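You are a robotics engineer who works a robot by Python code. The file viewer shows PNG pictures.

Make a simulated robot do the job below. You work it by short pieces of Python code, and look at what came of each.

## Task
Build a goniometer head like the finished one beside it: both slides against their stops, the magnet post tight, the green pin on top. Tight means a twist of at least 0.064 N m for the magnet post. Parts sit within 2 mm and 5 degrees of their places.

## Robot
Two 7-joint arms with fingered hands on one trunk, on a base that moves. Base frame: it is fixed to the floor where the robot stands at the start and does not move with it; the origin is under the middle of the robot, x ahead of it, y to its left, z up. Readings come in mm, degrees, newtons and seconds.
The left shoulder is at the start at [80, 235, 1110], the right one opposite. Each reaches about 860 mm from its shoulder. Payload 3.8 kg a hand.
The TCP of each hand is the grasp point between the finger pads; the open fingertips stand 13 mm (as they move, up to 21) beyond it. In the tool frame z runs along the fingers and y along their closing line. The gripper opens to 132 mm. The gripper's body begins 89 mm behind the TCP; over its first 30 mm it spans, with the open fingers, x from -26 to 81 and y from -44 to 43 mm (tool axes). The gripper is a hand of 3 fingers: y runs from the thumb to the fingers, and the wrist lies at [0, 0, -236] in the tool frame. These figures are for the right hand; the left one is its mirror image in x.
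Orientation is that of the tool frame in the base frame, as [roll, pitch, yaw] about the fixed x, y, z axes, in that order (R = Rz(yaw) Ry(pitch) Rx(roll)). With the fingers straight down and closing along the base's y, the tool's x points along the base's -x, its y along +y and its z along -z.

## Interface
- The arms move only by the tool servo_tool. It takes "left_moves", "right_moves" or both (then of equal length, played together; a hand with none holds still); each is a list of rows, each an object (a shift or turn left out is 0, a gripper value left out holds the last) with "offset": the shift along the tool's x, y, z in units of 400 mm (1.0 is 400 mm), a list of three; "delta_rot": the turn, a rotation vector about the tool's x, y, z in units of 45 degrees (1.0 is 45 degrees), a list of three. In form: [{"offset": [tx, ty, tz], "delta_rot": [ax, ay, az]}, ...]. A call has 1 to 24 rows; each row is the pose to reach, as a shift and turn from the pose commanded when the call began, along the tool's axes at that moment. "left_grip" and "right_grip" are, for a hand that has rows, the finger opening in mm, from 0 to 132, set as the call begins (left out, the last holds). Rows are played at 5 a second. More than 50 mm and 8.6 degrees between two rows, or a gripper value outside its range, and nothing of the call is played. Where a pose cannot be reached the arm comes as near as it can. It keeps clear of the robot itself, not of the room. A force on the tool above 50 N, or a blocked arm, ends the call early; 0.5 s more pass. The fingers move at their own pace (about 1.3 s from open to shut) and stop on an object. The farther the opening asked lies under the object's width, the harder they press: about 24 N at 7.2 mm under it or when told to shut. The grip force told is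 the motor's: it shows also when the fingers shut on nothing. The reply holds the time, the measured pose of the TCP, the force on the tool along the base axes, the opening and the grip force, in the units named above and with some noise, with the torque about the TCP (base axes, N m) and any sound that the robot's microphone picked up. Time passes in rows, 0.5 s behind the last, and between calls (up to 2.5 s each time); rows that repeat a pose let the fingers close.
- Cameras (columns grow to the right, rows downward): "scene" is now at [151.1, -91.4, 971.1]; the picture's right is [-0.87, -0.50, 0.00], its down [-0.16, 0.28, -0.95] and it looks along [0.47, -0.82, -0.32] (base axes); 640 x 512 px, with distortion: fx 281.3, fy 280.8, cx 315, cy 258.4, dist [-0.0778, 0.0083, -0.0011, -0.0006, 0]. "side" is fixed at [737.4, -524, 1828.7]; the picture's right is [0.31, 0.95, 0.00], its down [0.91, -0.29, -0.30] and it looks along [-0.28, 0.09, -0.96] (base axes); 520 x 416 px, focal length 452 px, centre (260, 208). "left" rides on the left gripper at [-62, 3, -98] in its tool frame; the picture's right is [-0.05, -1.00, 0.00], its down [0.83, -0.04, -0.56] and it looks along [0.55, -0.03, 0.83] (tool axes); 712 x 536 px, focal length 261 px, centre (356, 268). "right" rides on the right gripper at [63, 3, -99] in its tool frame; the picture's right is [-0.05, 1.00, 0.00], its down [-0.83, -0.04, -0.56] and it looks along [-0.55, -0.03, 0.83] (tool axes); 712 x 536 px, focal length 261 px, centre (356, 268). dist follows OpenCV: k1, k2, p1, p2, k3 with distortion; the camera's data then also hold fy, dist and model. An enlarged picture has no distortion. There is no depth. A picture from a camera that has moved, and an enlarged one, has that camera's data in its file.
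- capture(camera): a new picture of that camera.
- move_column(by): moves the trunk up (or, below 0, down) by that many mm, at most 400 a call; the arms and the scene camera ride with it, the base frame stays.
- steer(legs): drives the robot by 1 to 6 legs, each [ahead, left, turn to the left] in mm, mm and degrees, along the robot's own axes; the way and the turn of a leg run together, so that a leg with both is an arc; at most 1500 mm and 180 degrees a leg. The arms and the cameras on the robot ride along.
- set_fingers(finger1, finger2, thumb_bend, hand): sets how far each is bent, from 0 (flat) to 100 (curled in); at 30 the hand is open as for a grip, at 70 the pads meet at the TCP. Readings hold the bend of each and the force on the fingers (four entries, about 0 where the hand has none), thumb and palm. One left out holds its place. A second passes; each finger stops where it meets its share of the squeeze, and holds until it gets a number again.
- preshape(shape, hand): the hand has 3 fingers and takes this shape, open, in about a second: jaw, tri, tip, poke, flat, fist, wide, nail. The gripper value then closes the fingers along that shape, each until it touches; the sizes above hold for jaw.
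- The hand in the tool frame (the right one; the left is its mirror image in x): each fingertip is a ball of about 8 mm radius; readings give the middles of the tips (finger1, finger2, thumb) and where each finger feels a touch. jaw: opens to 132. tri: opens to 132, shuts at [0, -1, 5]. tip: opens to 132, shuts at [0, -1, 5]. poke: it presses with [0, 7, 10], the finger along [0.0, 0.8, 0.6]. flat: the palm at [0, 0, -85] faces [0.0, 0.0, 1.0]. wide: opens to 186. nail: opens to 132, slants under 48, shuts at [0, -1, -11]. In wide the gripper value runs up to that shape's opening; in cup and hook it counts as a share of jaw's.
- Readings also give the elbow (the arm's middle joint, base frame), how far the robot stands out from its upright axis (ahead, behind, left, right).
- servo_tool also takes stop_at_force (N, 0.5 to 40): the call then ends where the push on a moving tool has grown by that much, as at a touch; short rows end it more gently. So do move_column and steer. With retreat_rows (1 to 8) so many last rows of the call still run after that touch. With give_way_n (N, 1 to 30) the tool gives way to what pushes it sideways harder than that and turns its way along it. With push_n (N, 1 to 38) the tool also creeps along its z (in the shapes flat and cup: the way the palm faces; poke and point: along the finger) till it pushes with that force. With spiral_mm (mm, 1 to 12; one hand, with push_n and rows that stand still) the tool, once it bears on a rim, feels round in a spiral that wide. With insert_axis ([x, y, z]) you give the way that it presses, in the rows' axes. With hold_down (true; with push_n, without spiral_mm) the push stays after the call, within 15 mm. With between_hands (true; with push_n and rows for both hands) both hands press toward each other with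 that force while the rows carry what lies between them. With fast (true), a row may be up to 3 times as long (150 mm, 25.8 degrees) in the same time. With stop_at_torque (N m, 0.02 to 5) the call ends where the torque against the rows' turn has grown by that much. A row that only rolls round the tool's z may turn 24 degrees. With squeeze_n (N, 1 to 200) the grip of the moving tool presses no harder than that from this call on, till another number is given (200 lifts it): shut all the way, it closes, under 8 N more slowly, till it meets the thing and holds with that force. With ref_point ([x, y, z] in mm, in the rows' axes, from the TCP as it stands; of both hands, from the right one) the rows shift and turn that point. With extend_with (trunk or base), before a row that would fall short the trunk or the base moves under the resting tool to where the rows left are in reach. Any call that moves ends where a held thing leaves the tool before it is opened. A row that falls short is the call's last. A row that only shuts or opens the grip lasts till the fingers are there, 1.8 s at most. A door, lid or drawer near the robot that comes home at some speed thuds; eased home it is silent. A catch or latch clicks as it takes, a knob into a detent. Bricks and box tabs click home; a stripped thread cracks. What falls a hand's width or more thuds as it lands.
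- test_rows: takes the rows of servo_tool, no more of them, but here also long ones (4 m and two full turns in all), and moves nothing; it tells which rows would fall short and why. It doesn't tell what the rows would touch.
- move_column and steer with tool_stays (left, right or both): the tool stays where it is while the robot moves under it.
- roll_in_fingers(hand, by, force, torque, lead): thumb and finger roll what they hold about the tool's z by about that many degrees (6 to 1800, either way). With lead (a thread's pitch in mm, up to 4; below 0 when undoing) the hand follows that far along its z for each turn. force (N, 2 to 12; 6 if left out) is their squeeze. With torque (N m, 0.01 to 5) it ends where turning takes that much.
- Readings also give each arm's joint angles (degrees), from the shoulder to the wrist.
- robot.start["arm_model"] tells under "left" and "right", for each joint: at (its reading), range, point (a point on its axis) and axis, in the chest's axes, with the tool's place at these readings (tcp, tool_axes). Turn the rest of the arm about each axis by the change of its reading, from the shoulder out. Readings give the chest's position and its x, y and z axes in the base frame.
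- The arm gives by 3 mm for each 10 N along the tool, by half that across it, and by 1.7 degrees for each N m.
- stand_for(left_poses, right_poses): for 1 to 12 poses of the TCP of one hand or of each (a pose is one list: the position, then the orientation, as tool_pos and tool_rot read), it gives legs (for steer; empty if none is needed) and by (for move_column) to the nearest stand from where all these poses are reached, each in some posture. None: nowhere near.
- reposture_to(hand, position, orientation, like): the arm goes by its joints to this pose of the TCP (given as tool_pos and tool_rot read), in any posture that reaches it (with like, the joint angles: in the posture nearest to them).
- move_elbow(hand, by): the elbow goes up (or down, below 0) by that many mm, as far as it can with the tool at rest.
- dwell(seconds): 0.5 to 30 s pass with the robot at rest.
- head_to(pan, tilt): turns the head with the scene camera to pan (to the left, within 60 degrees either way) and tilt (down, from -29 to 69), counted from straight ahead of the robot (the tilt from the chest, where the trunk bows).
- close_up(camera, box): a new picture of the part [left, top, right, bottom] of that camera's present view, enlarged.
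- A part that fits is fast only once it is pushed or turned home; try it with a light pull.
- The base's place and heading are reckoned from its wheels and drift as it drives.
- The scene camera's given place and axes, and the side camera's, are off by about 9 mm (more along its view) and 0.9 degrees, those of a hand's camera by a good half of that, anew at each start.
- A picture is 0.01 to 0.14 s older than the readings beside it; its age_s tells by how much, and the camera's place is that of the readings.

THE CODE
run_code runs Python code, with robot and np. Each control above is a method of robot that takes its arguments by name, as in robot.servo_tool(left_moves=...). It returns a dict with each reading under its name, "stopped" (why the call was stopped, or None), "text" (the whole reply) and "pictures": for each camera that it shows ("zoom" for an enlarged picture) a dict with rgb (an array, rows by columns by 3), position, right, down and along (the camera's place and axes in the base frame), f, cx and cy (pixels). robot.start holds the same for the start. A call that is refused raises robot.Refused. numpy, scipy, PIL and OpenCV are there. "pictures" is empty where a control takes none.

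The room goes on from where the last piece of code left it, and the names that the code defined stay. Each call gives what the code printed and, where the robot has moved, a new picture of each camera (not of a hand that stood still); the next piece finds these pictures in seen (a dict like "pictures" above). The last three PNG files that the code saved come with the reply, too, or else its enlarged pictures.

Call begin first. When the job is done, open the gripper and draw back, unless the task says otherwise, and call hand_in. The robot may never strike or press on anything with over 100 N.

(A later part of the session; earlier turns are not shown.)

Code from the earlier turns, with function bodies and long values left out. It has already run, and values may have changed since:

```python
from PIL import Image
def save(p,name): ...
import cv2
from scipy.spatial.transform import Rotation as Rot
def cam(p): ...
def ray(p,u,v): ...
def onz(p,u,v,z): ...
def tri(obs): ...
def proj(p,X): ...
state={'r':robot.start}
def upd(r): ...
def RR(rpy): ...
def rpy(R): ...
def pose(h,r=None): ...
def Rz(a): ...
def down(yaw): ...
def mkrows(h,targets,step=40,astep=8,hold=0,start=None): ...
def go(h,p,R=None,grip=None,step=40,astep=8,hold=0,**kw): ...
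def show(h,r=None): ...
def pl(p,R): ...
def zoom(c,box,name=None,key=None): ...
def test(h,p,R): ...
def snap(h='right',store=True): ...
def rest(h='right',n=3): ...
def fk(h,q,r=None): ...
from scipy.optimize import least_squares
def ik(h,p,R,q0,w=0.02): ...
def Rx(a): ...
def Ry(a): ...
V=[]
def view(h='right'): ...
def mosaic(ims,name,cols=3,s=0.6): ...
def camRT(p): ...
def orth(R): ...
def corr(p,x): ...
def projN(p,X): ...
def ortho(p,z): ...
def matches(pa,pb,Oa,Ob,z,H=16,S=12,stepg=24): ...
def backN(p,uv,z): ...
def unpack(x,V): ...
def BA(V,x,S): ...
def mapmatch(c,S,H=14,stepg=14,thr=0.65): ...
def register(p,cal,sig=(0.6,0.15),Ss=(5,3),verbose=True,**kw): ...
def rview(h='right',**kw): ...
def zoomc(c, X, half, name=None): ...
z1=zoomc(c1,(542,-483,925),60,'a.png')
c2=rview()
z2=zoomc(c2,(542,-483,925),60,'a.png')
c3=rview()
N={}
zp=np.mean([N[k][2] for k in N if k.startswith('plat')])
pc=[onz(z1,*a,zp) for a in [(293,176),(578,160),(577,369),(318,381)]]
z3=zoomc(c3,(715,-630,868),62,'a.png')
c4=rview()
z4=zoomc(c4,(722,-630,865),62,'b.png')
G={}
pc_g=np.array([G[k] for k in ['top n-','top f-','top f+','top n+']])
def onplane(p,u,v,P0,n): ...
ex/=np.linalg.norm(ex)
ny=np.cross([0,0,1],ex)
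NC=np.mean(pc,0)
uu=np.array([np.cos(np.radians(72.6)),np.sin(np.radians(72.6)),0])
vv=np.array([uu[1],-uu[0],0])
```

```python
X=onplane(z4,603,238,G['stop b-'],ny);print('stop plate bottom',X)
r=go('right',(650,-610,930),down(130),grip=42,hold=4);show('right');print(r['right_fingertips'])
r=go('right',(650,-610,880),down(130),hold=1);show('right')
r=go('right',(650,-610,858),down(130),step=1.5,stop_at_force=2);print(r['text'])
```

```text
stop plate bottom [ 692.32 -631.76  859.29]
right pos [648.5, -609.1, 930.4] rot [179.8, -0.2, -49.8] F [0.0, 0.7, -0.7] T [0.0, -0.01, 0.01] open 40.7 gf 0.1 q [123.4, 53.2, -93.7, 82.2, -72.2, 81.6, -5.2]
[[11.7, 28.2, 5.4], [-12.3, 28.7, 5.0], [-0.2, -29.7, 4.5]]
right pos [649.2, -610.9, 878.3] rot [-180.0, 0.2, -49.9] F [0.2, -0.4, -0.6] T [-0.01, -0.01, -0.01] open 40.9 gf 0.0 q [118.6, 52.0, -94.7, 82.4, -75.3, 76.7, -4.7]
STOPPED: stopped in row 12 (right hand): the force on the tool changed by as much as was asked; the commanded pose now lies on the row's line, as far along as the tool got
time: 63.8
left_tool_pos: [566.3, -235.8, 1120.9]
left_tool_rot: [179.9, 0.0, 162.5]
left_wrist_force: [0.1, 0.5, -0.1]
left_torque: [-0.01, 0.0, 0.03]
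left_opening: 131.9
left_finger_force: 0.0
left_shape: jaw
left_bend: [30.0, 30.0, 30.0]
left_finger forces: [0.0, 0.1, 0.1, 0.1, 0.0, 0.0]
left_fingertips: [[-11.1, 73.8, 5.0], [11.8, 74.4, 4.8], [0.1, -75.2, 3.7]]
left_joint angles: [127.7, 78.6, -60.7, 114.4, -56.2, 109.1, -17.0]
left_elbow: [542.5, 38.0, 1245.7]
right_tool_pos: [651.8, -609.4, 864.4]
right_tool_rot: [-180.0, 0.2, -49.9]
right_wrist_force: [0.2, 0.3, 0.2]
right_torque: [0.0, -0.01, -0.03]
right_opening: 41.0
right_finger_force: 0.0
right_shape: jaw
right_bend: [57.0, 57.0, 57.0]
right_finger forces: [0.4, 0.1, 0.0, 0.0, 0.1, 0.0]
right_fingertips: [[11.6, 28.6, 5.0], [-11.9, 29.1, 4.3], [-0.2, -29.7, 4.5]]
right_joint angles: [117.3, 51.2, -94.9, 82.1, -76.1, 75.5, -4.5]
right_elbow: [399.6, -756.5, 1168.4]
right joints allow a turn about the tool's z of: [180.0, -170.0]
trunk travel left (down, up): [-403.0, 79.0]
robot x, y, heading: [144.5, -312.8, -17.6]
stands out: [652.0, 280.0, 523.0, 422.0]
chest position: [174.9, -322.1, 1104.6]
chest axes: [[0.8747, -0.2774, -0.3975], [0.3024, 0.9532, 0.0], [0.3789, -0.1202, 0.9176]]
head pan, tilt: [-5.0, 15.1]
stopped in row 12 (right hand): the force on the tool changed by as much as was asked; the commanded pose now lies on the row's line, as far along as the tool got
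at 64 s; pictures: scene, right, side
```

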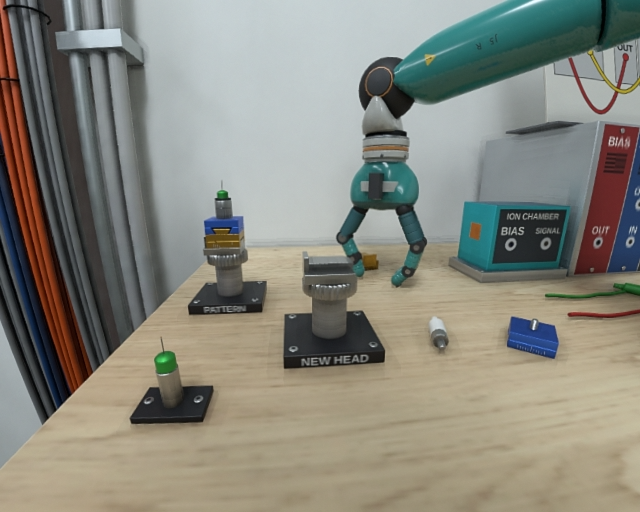

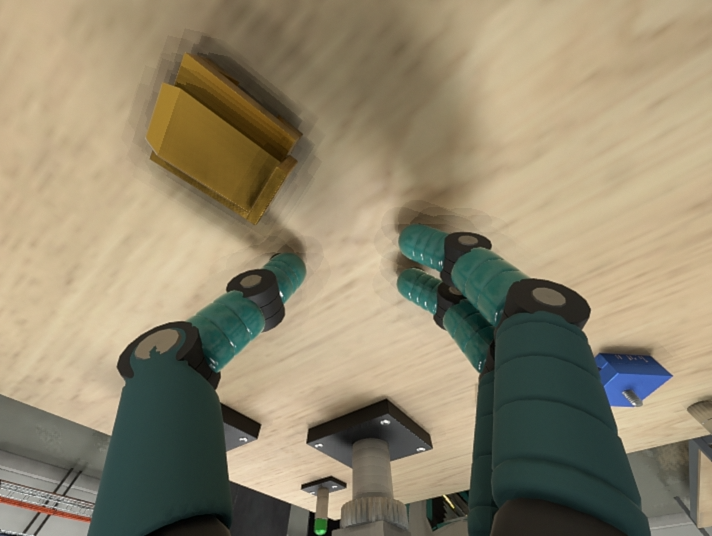

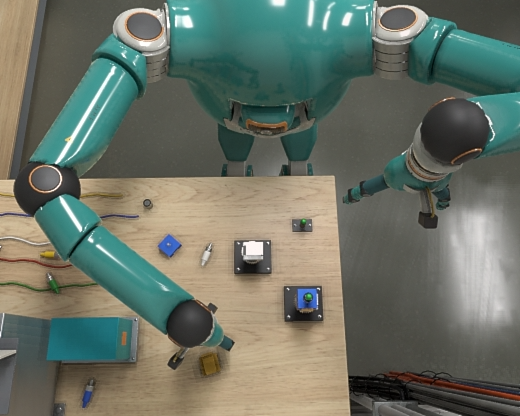

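```python
cmd={'right':None,'left':None}
def mv(h,p=None,R=None,d=None,grip=None,step=40,astep=8,hold=0,**kw):
    # move using the tracked commanded pose
    if cmd[h] is None: cmd[h]=pose(h)
    p0,R0=cmd[h]
    p=p0+np.array(d,float) if d is not None else (p0 if p is None else np.array(p,float)); R=R0 if R is None else R
    while True:
        p0,R0=cmd[h]
        rv=Rot.from_matrix(R0.T@R).as_rotvec()
        n=max(np.linalg.norm(p-p0)/step,np.degrees(np.linalg.norm(rv))/astep)
        lim=24-hold; fr=1 if n<=lim else (lim-0.01)/n
        tg=(p0+(p-p0)*fr,R0@Rot.from_rotvec(rv*fr).as_matrix())
        a={h+'_moves':mkrows(h,[tg],step,astep,hold if fr==1 else 0,start=cmd[h])}
        if grip is not None: a[h+'_grip']=grip
        r=upd(robot.servo_tool(**a,**kw))
        short='out of reach' in r['text']
        if short: print([l for l in r['text'].split('\n') if 'reach' in l])
        if r.get('stopped') or short or 'push_n' in kw or 'give_way_n' in kw:
            cmd[h]=pose(h); return r
        cmd[h]=tg
        if fr==1: return r
def extra(r=None):
    r=r or state['r'];L=r['text'].split('\n')
    for l in L:
        if not l.startswith(('left_','right_','time','trunk travel','robot x','stands out','chest','head pan')): print('  >',l)
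def toolfrom(c,h='right'):
    # tool pose implied by a registered hand picture
    n=c['nom'];Rc,tc=camRT(n);Rc=orth(Rc);Rm,tm=MOUNT[h];Rt=Rc@Rm.T;return tc-Rt@tm,Rt
ms=[(v['tool'][1].T@orth(camRT(v)[0]),v['tool'][1].T@(camRT(v)[1]-v['tool'][0])) for v in V+[ ]]
MOUNT={'right':(orth(np.mean([m[0] for m in ms],0)),np.array([62.5,3.1,-98.6]))}
print(np.mean([m[1] for m in ms],0),MOUNT['right'][0].T)
gy=-1.2;gex=Rz(gy)@[1,0,0]
GC=np.r_[pc_g.mean(0)[:2],851.0]
gp=GC-1.75*gex+[0,0,16.5]
cmd['right']=None
mv('right',d=(0,0,60),grip=58)
mv('right',(gp[0],gp[1],925),down(200))
mv('right',(gp[0],gp[1],900),down(270+gy),hold=2);show('right');extra()
c=rview();pt,Rt=toolfrom(c);print(pt,rpy(Rt),cmd['right'][0])
```

```text
[ 61.87   3.46 -98.99] [[-0.05  1.    0.  ]
 [-0.83 -0.04 -0.56]
 [-0.55 -0.03  0.83]]
right pos [712.0, -622.7, 899.9] rot [179.8, 0.0, 88.6] F [-0.2, 0.8, 0.8] T [-0.01, 0.0, -0.01] open 57.1 gf 0.1 q [114.2, 41.9, -83.3, 59.4, -80.6, 86.6, -154.3]
  > right joints allow a turn about the tool's z of: [330.0, -10.0]
reg 158 0.102 [-1.11 -0.33 -0.99  0.04 -0.03 -0.03]
[ 709.97 -620.19  901.19] [179.83   0.06  88.46] [ 712.58 -621.73  900.  ]
at 70 s; pictures: scene, right, side
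```

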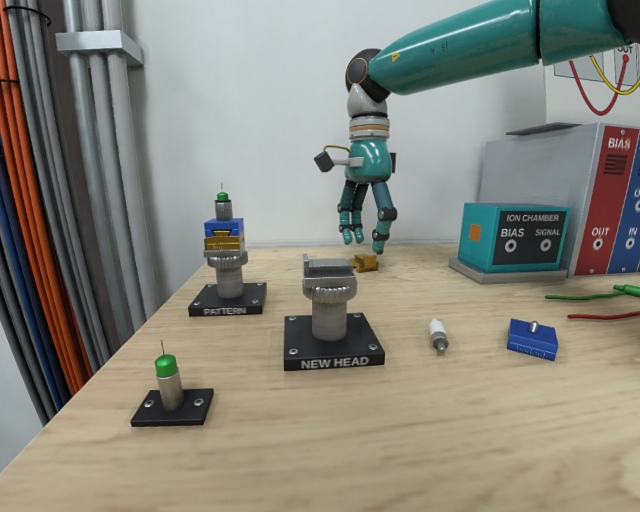

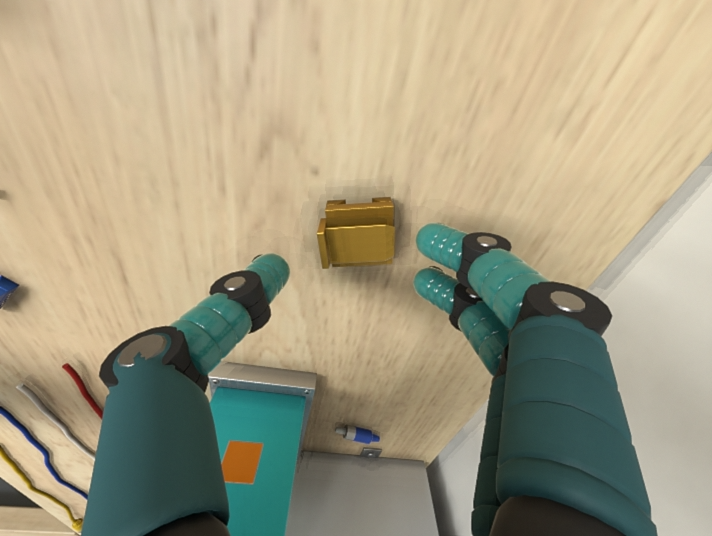

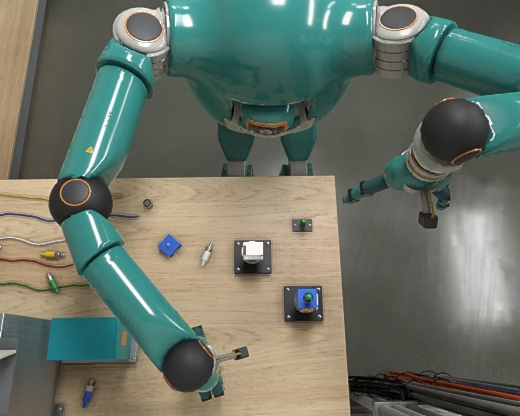

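```python
def overlay(c,pts=(),lines=(),name='a.png',circ=(),s=1):
    im=np.ascontiguousarray(cv2.resize(c['rgb'],None,fx=s,fy=s,interpolation=cv2.INTER_CUBIC))
    T=lambda X:tuple(int(round(((v+0.5)*s-0.5)*16)) for v in projN(c,X)[0])
    for X in pts: cv2.circle(im,T(X),40,(255,0,0),1,cv2.LINE_AA,4)
    for X,rad in circ: cv2.circle(im,T(X),int(16*s*c['f']*rad/projN(c,X)[1]),(255,255,0),1,cv2.LINE_AA,4)
    for a,b in lines: cv2.line(im,T(a),T(b),(255,0,0),1,cv2.LINE_AA,4)
    Image.fromarray(im).save(name)
e=gp-pt
mv('right',d=(e[0],e[1],0))
mv('right',d=(0,0,e[2]+1),step=8,hold=1,stop_at_force=4);show('right')
c=rview();pt,Rt=toolfrom(c);print(pt,rpy(Rt),gp)
z=zoomc(c,gp,130)
tips=[pt+Rt@np.array(t) for t in state['r']['right_fingertips']]
overlay(z,pts=list(G.values()),circ=[(t,8) for t in tips])
```

```text
right pos [713.6, -623.0, 867.9] rot [179.9, 0.0, 88.5] F [-1.3, 0.1, -0.4] T [-0.03, -0.01, -0.01] open 57.1 gf 0.1 q [111.4, 40.8, -84.0, 58.7, -81.9, 83.8, -154.6]
reg 112 0.117 [-1.27 -0.46 -1.4   0.   -0.08  0.01]
[ 711.57 -621.27  869.08] [179.85   0.08  88.44] [ 712.58 -621.73  867.5 ]
at 72 s; pictures: scene, right, side, a.png
```

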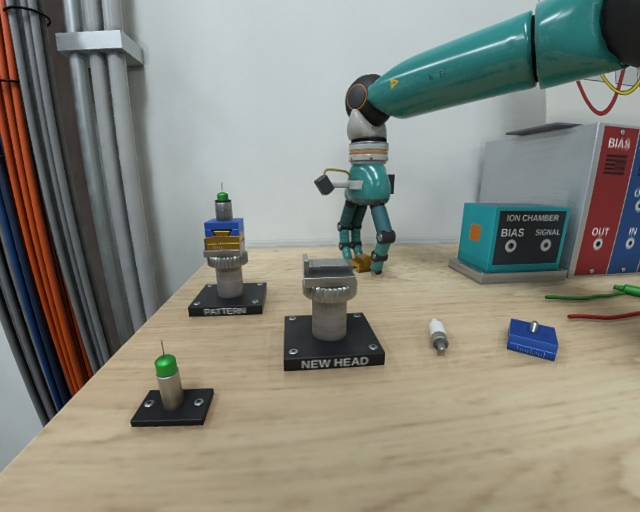

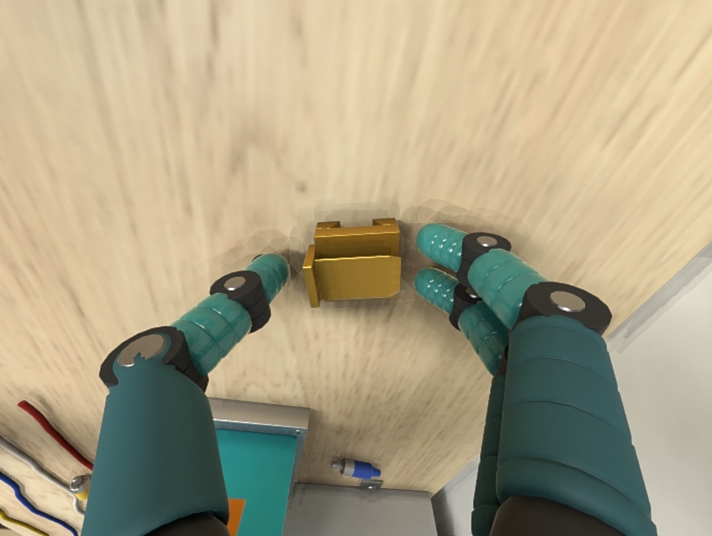

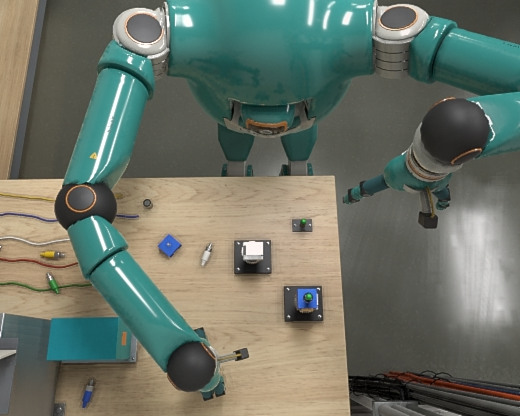

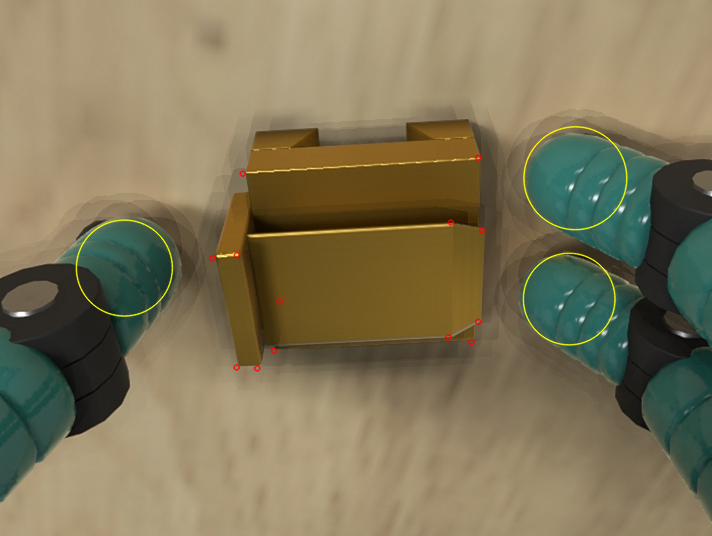

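```python
mv('right',d=(0.8,-0.4,-1.2),hold=1)
r=mv('right',d=(0,0,0),grip=43,hold=3)
r=mv('right',d=(0,0,0),grip=0,hold=6,squeeze_n=15);show('right');print(r['right_fingertips'],r['right_finger forces']);extra()
cg0=rview();print(toolfrom(cg0)[0]);zg0=zoomc(cg0,gp,80);overlay(zg0,pts=list(G.values()),name='a.png')
r=mv('right',d=(0,0,30),step=8,hold=2);show('right');print(r['right_fingertips'],r['right_finger forces']);extra()
cg1=rview();zg1=zoomc(cg1,gp+[0,0,30],80,'b.png')
```

```text
right pos [714.0, -623.0, 866.2] rot [179.8, 0.0, 88.5] F [0.5, 0.4, -1.7] T [-0.02, -0.01, 0.0] open 36.3 gf 14.8 q [111.3, 40.7, -84.0, 58.4, -82.0, 83.7, -154.7]
[[12.4, 25.3, 5.0], [-12.1, 26.4, 5.1], [-0.3, -26.7, 2.9]] [6.9, 6.8, 0.0, 0.1, 13.5, 0.0]
  > right joints allow a turn about the tool's z of: [330.0, -10.0]
reg 117 0.113 [-1.61 -0.7  -0.73  0.01 -0.05 -0.02]
[ 712.53 -621.71  867.97]
right pos [715.7, -624.7, 897.9] rot [179.8, 0.0, 88.5] F [-0.4, -0.5, -1.8] T [0.01, -0.01, -0.03] open 36.2 gf 14.6 q [113.8, 41.4, -83.0, 58.2, -81.0, 86.6, -155.0]
[[12.4, 25.3, 5.0], [-12.1, 26.4, 5.1], [-0.3, -26.7, 2.9]] [6.7, 6.9, 0.1, 0.0, 13.6, 0.0]
  > right joints allow a turn about the tool's z of: [330.0, -10.0]
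reg 141 0.107 [-3.18 -1.01 -0.73  0.    0.   -0.07]
at 79 s; pictures: scene, right, side, a.png, b.png
```

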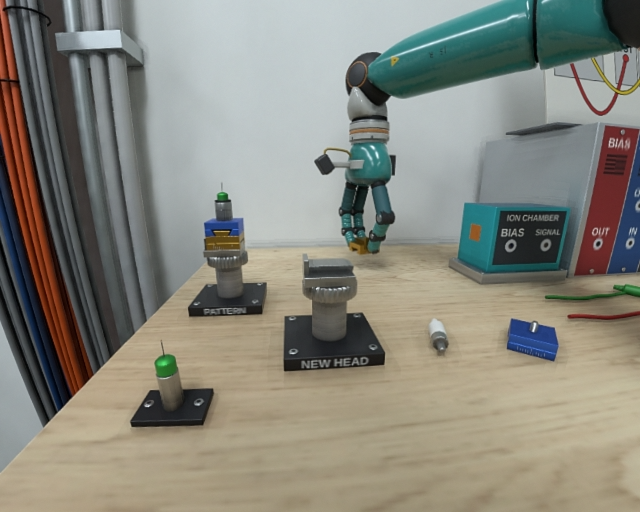

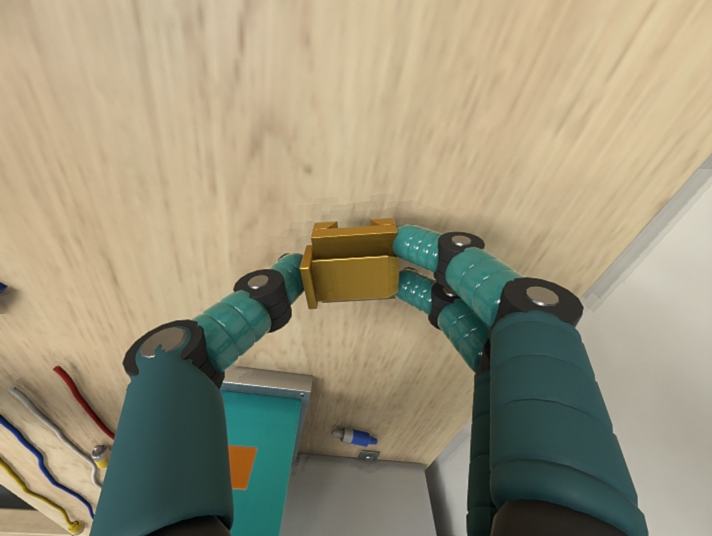

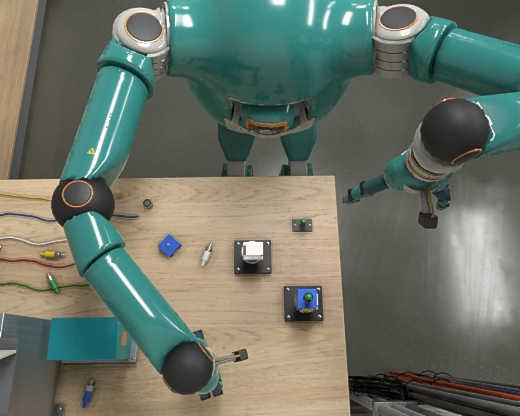

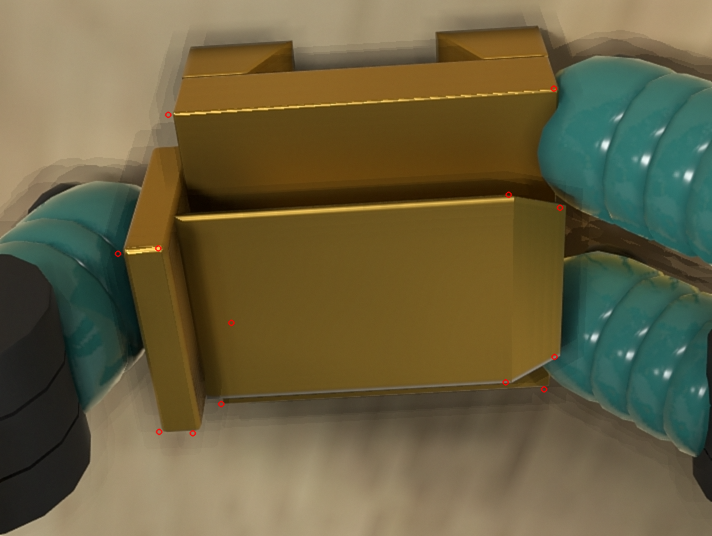

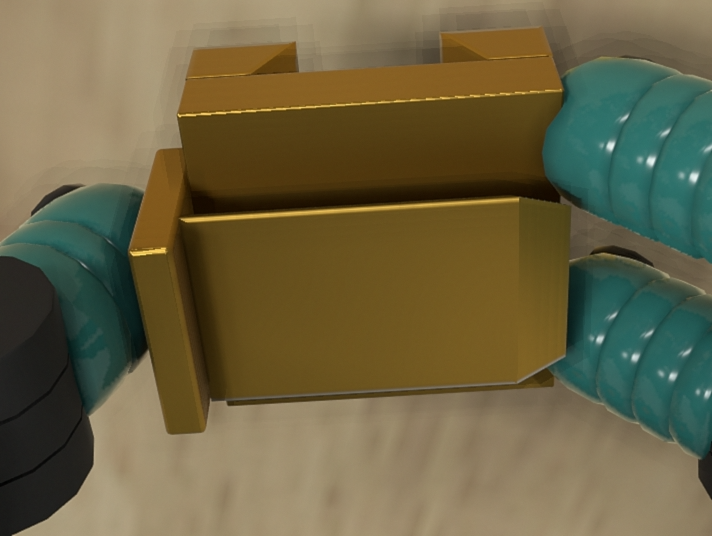

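```python
for k in G: print(k,Rz(-gy)@(G[k]-GC))
def pnp(c,Pm,uv,R0,t0,sig=(3,3)):
    Pm=np.array(Pm,float);uv=np.array(uv,float)
    def f(x):
        R=Rot.from_rotvec(np.radians(x[3:])).as_matrix()@R0
        return np.r_[(projN(c,Pm@R.T+t0+x[:3])[0]-uv).ravel()/1.5,x[:3]/sig[0],x[3:]/sig[1]]
    s=least_squares(f,np.zeros(6),loss='soft_l1');x=s.x
    print('pnp rms px',np.sqrt(np.mean(s.fun[:-6]**2))*1.5,'dx',x)
    return Rot.from_rotvec(np.radians(x[3:])).as_matrix()@R0,t0+x[:3]
h=17.7
GM=[(-h,h,15.2),(h,h,15.2),(-h,-h,15.2),(h,-h,15.2),(-h,h,0.5),(h,h,0.5),(-7.35,h,0.5),(7.35,h,0.5),(12.8,10.85,22),(12.8,-10.85,22),(17.7,8.8,21),(17.7,-8.8,21),(-21.5,10.6,27.2),(-18.1,10.6,27.2),(-21.5,-10.6,27.2),(-18.1,-10.6,27.2)]
uv=[(178,115),(562,90),(228,405),(553,386),(193,49),(543,27),(296,42),(441,33),(518,197),(517,383),(571,207),(565,356),(130,251),(165,250),(167,433),(204,432)]
pt1,Rt1=toolfrom(cg1);pt0,Rt0=toolfrom(cg0);print(pt1-pt0)
Rg,tg=pnp(zg1,GM,uv,Rz(gy),GC+(pt1-pt0),sig=(0.7,1.5))
print(rpy(Rg),tg)
HR,Ht=Rt1.T@Rg,Rt1.T@(tg-pt1);print(Ht,rpy(HR))
def toolfor(Ro,to):
    R=Ro@HR.T;return to-R@Ht,R
RG=Rz(162.6); ZP=NC[2]
# home: slide's leading face at the stop (u=+16.45) -> centre u=-1.4
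def goldpose(u,v=0,z=0): return RG,NC+u*uu+v*vv+np.array([0,0,z])
p,R=toolfor(*goldpose(-19.5-18-15,0,1));print(p,rpy(R))
mv('right',(690,-620,975),down(215))
mv('right',(600,-590,975),down(130))
mv('right',p+[0,0,30],R)
mv('right',p+[0,0,5],R,step=10,hold=2);show('right');extra()
c=rview();print(toolfrom(c)[0],rpy(toolfrom(c)[1]),cmd['right'][0])
```

```text
top n- [-17.58 -17.67  15.3 ]
top n+ [-17.71  17.62  15.29]
top f- [ 17.53 -17.78  15.55]
top f+ [17.76 17.83 15.01]
bot n- [-17.82 -17.67   0.76]
stop b- [-21.46 -10.45  27.2 ]
stop b+ [-21.59  10.53  27.28]
stop f- [-18.2  -10.72  27.35]
stop f+ [-18.07  10.67  27.01]
rail- [ 12.68 -10.86  22.13]
rail+ [12.93 10.92 21.83]
tip- [17.68 -8.87 20.96]
tip+ [17.72  8.7  20.99]
[ 0.31 -0.5  29.82]
pnp rms px 1.1159158299545404 dx [ 0.4  -0.11 -0.31 -0.07  0.36 -0.11]
[-0.08  0.36 -1.31] [ 715.03 -622.37  880.51]
[-0.08  2.14 17.28] [179.98  -0.54  89.74]
[ 520.08 -523.89  939.18] [ 179.46   -0.02 -107.66]
STOPPED: stopped in row 7 (right hand): the held thing left the tool; the commanded pose is now the measured one
right pos [519.9, -525.2, 943.6] rot [179.6, 0.1, -107.5] F [0.1, 0.1, -0.7] T [0.01, -0.02, -0.01] open 0.0 gf 14.7 q [130.6, 59.0, -95.4, 115.4, -70.8, 75.0, 78.9]
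  > right joints allow a turn about the tool's z of: [120.0, -250.0]
reg 249 0.092 [-0.26  0.18 -0.64  0.07  0.03  0.22]
[ 519.06 -523.72  945.27] [ 179.37   -0.03 -107.47] [ 520.08 -523.89  944.18]
at 87 s; pictures: scene, right, side
```

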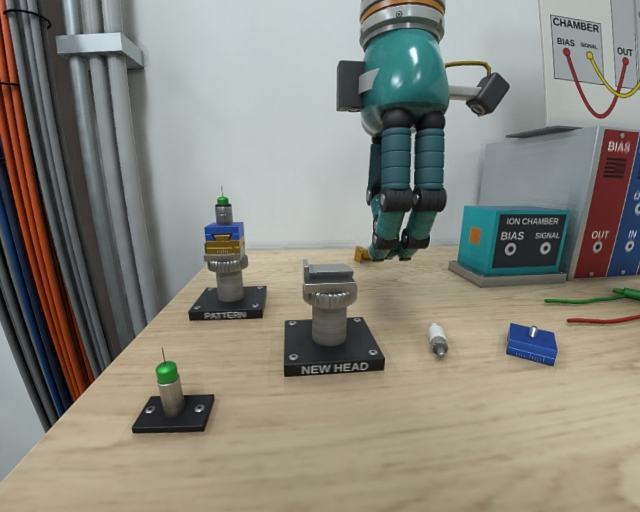

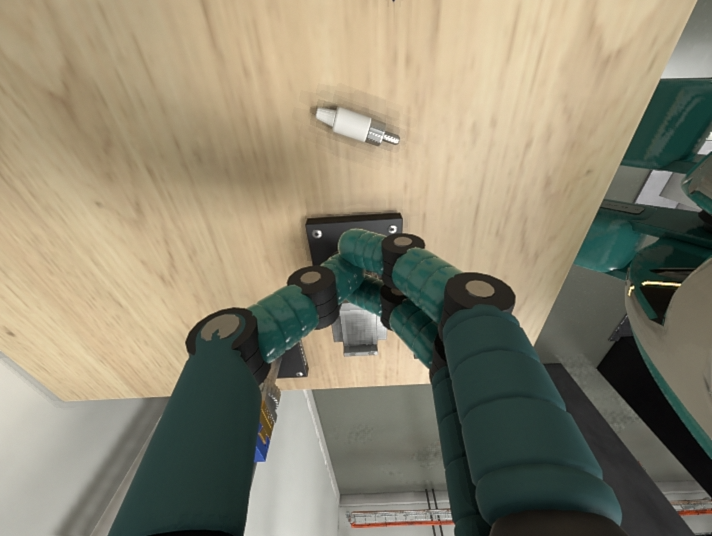

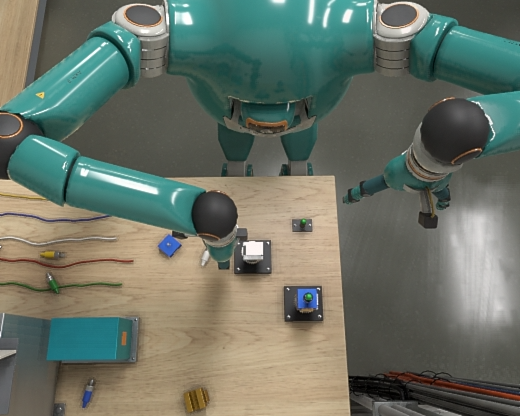

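```python
LOG=[]
class Stop(Exception): pass
def upd(r):
    state['r']=r;LOG.append({k:v for k,v in r.items() if k!='pictures'})
    if r.get('stopped'):
        print('STOPPED:',r['stopped'])
        if 'as was asked' not in r['stopped']:
            cmd['right']=None;cmd['left']=None
            raise Stop(r['stopped'])
    return r
extra()
zs=zoom('side',[150,346,236,415],'a.png')
zc=zoom('scene',[310,215,415,299],'b.png')
print(onz(zs,280,320,860))
```

```text
[ 790.54 -673.77  860.  ]
at 87 s; pictures: a.png, b.png
```

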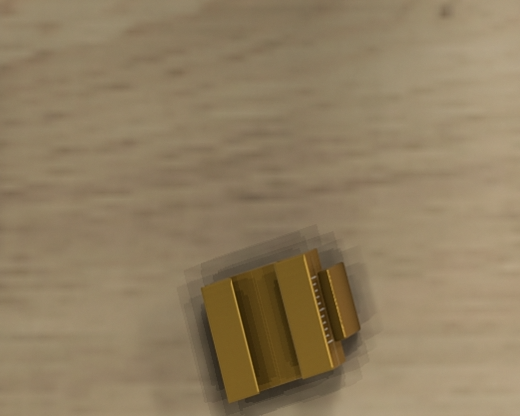

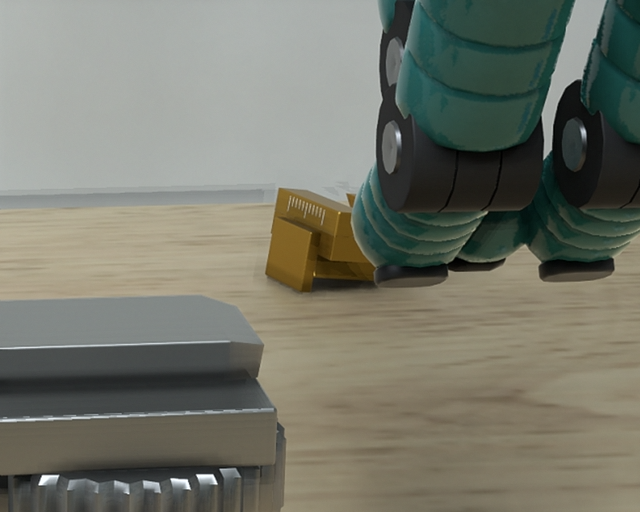

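```python
cmd['right']=None
mv('right',d=(0,0,40))
mv('right',(510,-570,985),down(110),hold=1)
ims=[]
for sh in ['tip','tri']:
    r=upd(robot.preshape(shape=sh,hand='right'));print(sh,r['right_fingertips'],r['right_opening'])
    for g in (58,36):
        r=mv('right',d=(0,0,0),grip=g,hold=5);print(g,r['right_fingertips'],r['right_opening'],r['right_bend'])
    ims.append(zoom('scene',[330,60,580,260])['rgb']);ims.append(cv2.resize(zoom('right',[180,170,540,440])['rgb'],(640,512)))
mosaic(ims,'a.png',2,0.8)
```

```text
tip [[12.2, 69.0, 7.4], [-11.9, 70.6, 6.9], [-0.2, -71.4, 5.8]] 132.1
58 [[11.4, 36.4, 5.1], [-11.9, 36.6, 5.3], [0.1, -39.9, 4.6]] 58.2 [53.0, 53.0, 52.0]
36 [[12.2, 25.4, 6.2], [-11.6, 26.3, 4.9], [-0.5, -26.8, 4.2]] 35.4 [59.0, 59.0, 59.0]
tri [[12.0, 72.6, 6.4], [-12.8, 72.6, 5.7], [0.2, -72.6, 4.7]] 125.1
58 [[11.6, 36.8, 5.0], [-11.5, 37.1, 5.2], [0.3, -38.8, 3.6]] 57.1 [53.0, 53.0, 53.0]
36 [[12.3, 25.8, 6.5], [-12.1, 26.1, 5.0], [-0.2, -27.5, 4.0]] 35.8 [59.0, 59.0, 59.0]
at 102 s; pictures: scene, right, side, a.png
```

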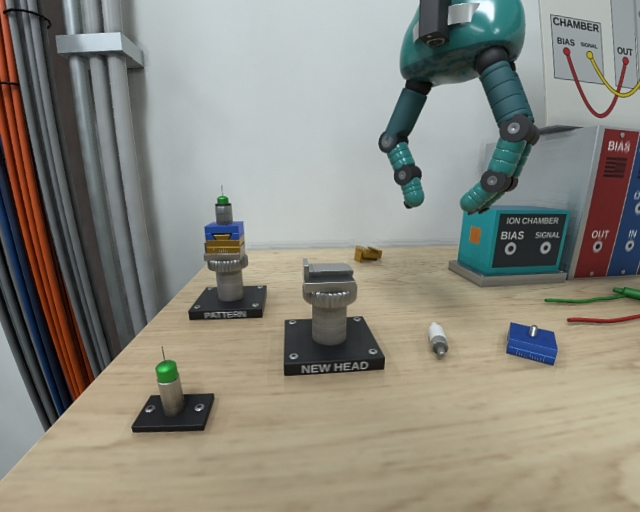

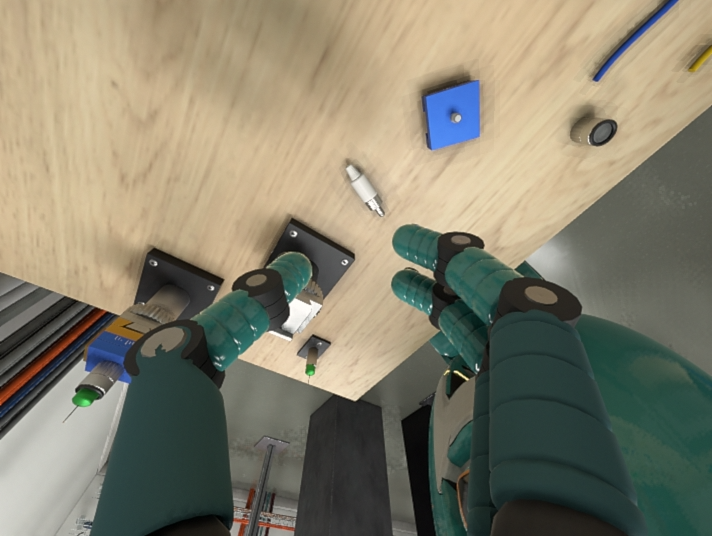

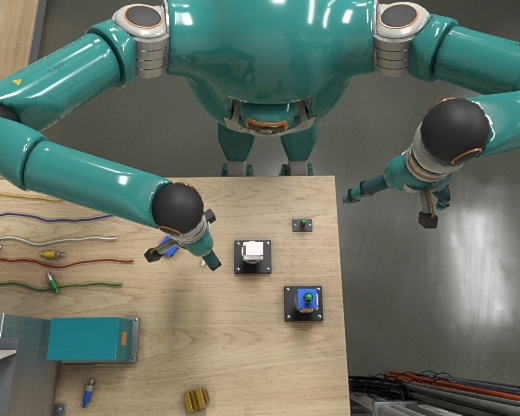

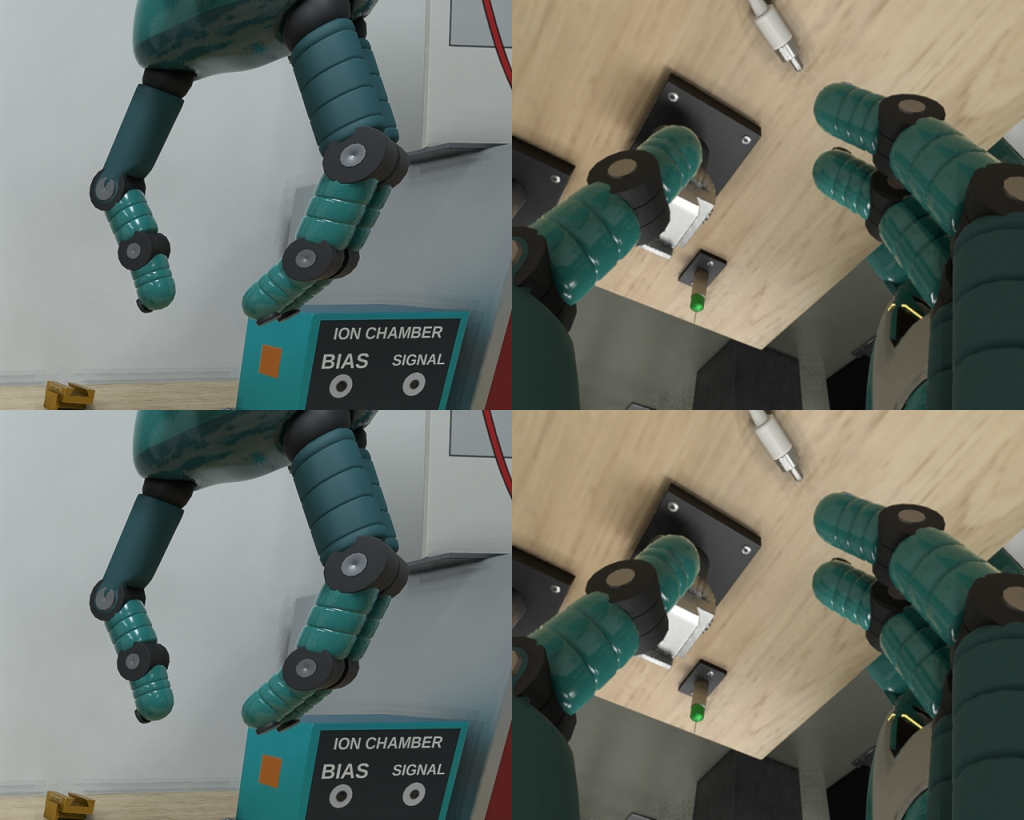

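```python
r=upd(robot.preshape(shape='jaw',hand='right'))
mv('right',(510,-570,985),down(135),hold=1)
ims=[]
for kw in [dict(finger1=100),dict(finger2=53,thumb_bend=53),dict(finger2=59.5,thumb_bend=59.5)]:
    r=upd(robot.set_fingers(hand='right',**kw));r=upd(robot.dwell(seconds=0.6));print(kw,r['right_fingertips'],r['right_opening'],r['right_bend'],r['right_finger forces'],r['right_shape']);extra()
    ims.append(zoom('scene',[330,60,580,260])['rgb']);ims.append(cv2.resize(zoom('right',[130,130,620,500])['rgb'],(640,512)))
mosaic(ims,'a.png',2,0.7)
```

```text
{'finger1': 100} [[11.9, 17.3, 7.7], [-12.1, 73.6, 5.3], [0.1, -76.6, 3.9]] 77.9 [64.0, 30.0, 31.0] [0.0, 0.1, 0.0, 0.1, 0.0, 0.0] fingers
{'finger2': 53, 'thumb_bend': 53} [[12.1, -21.6, -19.5], [-11.8, 42.8, 7.4], [0.0, -38.0, 3.9]] 17.5 [88.0, 49.0, 52.0] [0.0, 0.1, 0.0, 0.0, 0.1, 0.1] fingers
{'finger2': 59.5, 'thumb_bend': 59.5} [[11.3, -22.8, -42.7], [-11.9, 27.3, 6.7], [0.1, -17.2, -3.3]] 26.3 [99.0, 59.0, 60.0] [0.0, 0.1, 0.1, 0.1, 0.0, 0.0] fingers
at 109 s; pictures: scene, right, side, a.png
```

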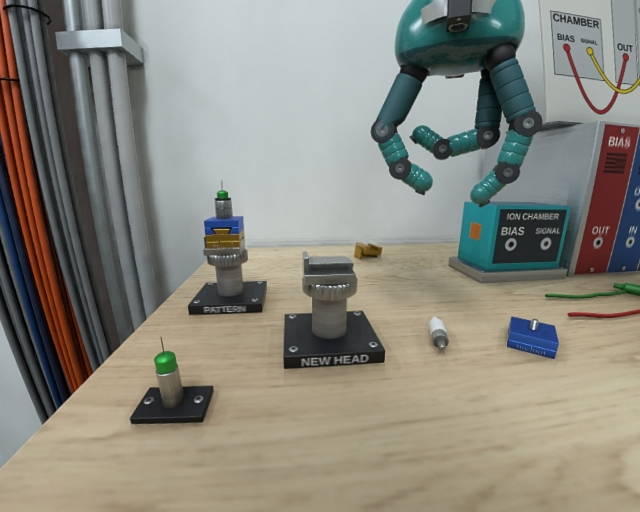

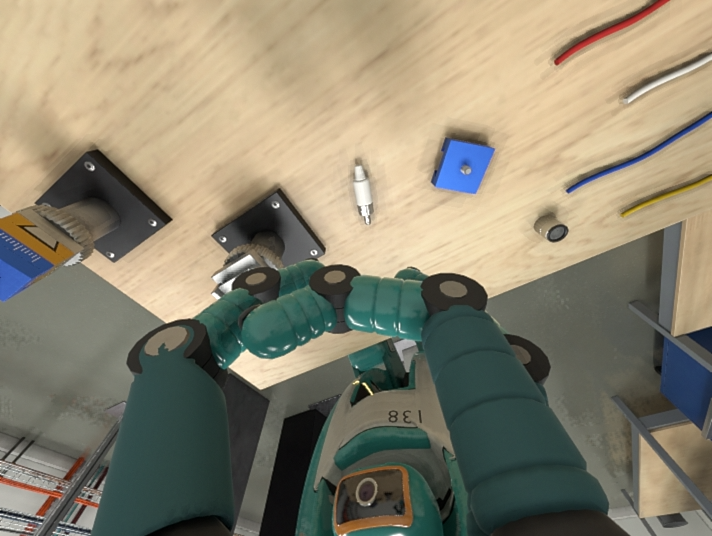

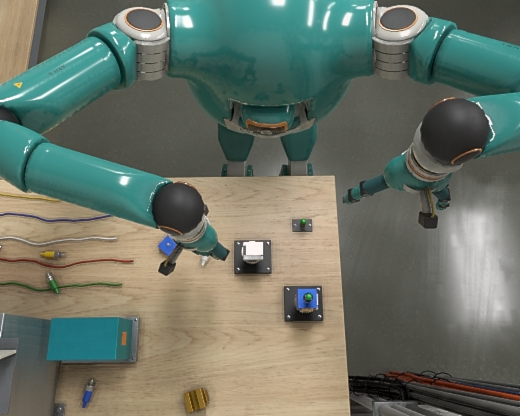

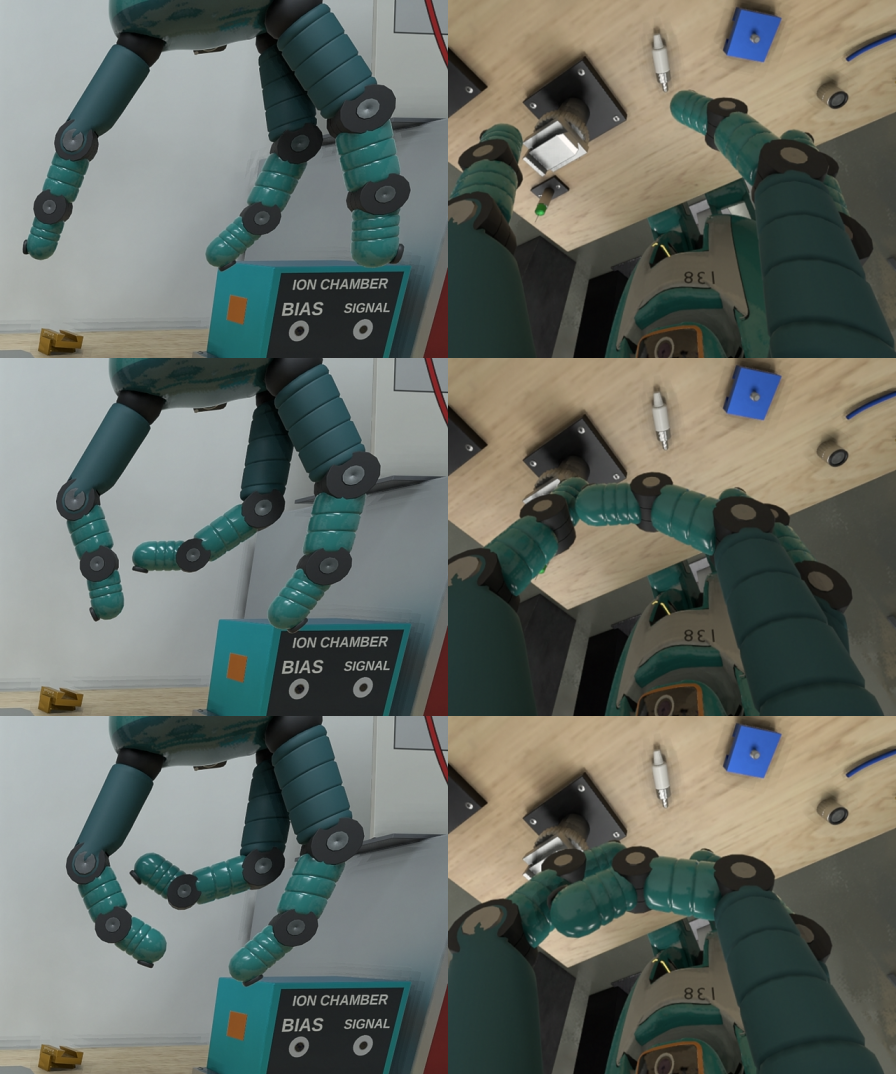

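```python
def sf(wait=1.0,h='right',**kw):
    r=upd(robot.set_fingers(hand=h,**kw))
    if wait: r=upd(robot.dwell(seconds=wait))
    print(kw,r[h+'_fingertips'],r[h+'_bend'],r[h+'_finger forces'],r[h+'_finger_force']);return r
sf(2,thumb_bend=40,finger1=50)
sf(3,finger2=100)
sf(1,finger1=52,thumb_bend=52)
ims=[zoom('scene',[330,60,580,260])['rgb'],cv2.resize(zoom('right',[130,130,620,500])['rgb'],(640,512))]
for b in (54,56,58,60):
    sf(1,finger1=b,thumb_bend=b)
ims+=[zoom('scene',[330,60,580,260])['rgb'],cv2.resize(zoom('right',[130,130,620,500])['rgb'],(640,512))]
mosaic(ims,'a.png',2,0.7)
```

```text
{'thumb_bend': 40, 'finger1': 50} [[11.4, 38.8, 5.0], [-11.9, 27.3, 6.7], [-0.2, -59.5, 3.3]] [51.0, 59.0, 42.0] [0.0, 0.0, 0.0, 0.1, 0.0, 0.1] 0.2
{'finger2': 100} [[12.4, 40.3, 6.0], [-11.7, -21.6, -44.8], [0.1, -55.4, 2.3]] [50.0, 100.0, 34.0] [0.1, 0.0, 0.0, 0.0, 0.1, 0.0] 0.0
{'finger1': 52, 'thumb_bend': 52} [[12.0, 37.8, 6.5], [-11.7, -21.6, -44.8], [0.2, -43.2, 3.6]] [52.0, 100.0, 36.0] [0.0, 0.0, 0.0, 0.0, 0.1, 0.0] 0.1
{'finger1': 54, 'thumb_bend': 54} [[11.5, 35.4, 5.1], [-11.7, -21.6, -44.8], [0.6, -29.1, 0.2]] [54.0, 100.0, 42.0] [0.0, 0.0, 0.0, 0.0, 0.0, 0.0] 0.1
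{'finger1': 56, 'thumb_bend': 56} [[11.8, 31.3, 6.2], [-11.7, -21.6, -44.8], [0.7, -20.9, -3.1]] [56.0, 100.0, 57.0] [0.1, 0.0, 0.0, 0.1, 0.0, 0.0] 0.1
{'finger1': 58, 'thumb_bend': 58} [[11.7, 29.5, 6.7], [-11.7, -21.6, -44.8], [0.7, -20.9, -3.1]] [57.0, 100.0, 57.0] [0.1, 0.1, 0.0, 0.1, 0.0, 0.1] 0.1
{'finger1': 60, 'thumb_bend': 60} [[12.2, 25.2, 6.0], [-11.7, -21.6, -44.8], [-0.4, -17.2, -3.0]] [60.0, 100.0, 61.0] [0.0, 0.0, 0.1, 0.0, 0.0, 0.0] 0.0
at 127 s; pictures: scene, side, a.png
```

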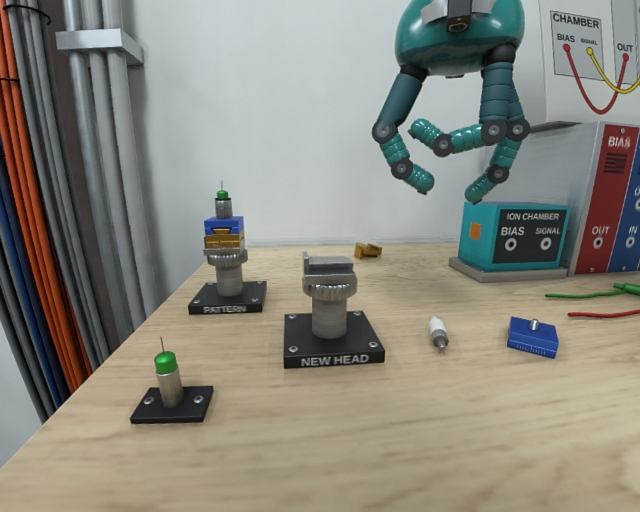

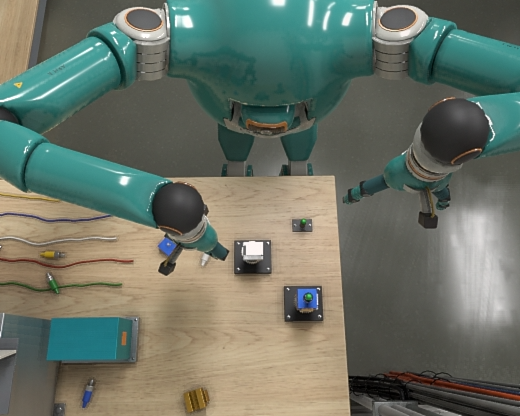

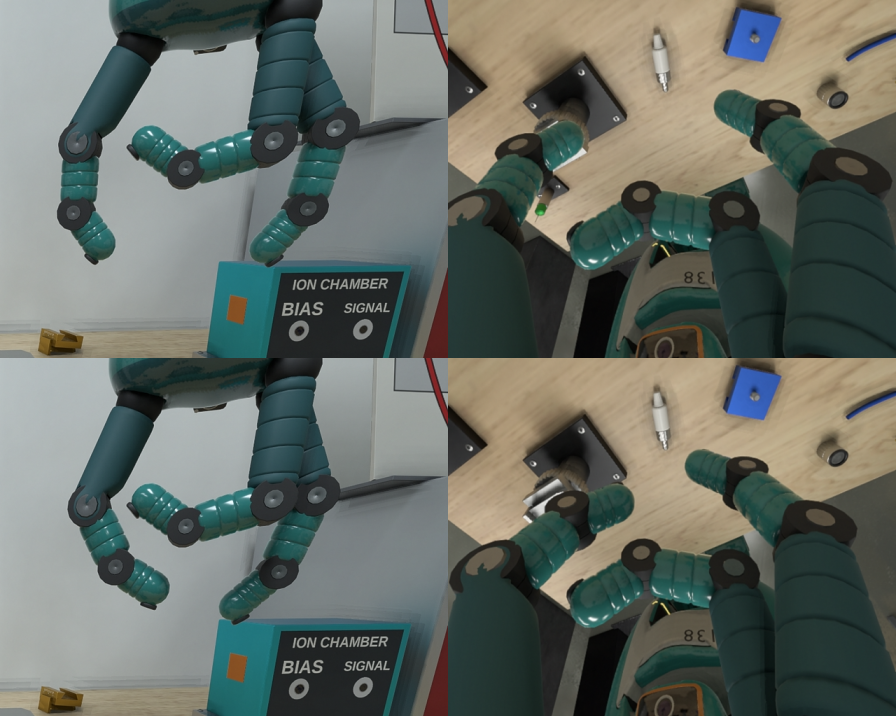

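```python
r=upd(robot.preshape(shape='jaw',hand='right'));r=upd(robot.dwell(seconds=1.5));print(r['right_fingertips'])
cmd['right']=None
mv('right',(560,-620,1030),down(110),grip=60)
print(test('right',(783,-662,866),down(85)))
r=upd(robot.steer(legs=[[20,0,12]]));cmd['right']=None;cmd['left']=None
print(r['robot x, y, heading']);extra();show('right')
print(test('right',(783,-662,866),down(85)))
```

```text
[[12.2, 74.0, 5.3], [-12.5, 73.5, 5.2], [-0.3, -74.9, 4.2]]
right hand would fall short: row 1 (row 1: the arm is stretched; short by 28.0 mm and 2.0 degrees; no clear posture reaches the last pose from here; it does with the base 100.0 mm ahead and 0.0 to the left; it does with the tool turned by [-2.0, -30.0, 0.0] degrees about the base axes; with extend_with the robot looks for a place from which the rows are in reach)
right fingertips at the last pose, as now bent (base frame): [[746.0, -670.0, 862.0], [747.0, -646.0, 861.0], [830.0, -665.0, 862.0]]
STOPPED: stopped in leg 1: the robot was blocked (the scanner: something stands in the base's way); the commanded pose is now the measured one
Traceback (most recent call last):
  File "code29", line 6, in <module>
    r=upd(robot.steer(legs=[[20,0,12]]));cmd['right']=None;cmd['left']=None
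  File "code25", line 10, in upd
    raise Stop(r['stopped'])
Stop: stopped in leg 1: the robot was blocked (the scanner: something stands in the base's way); the commanded pose is now the measured one
at 134 s; pictures: scene, right, left, side
```

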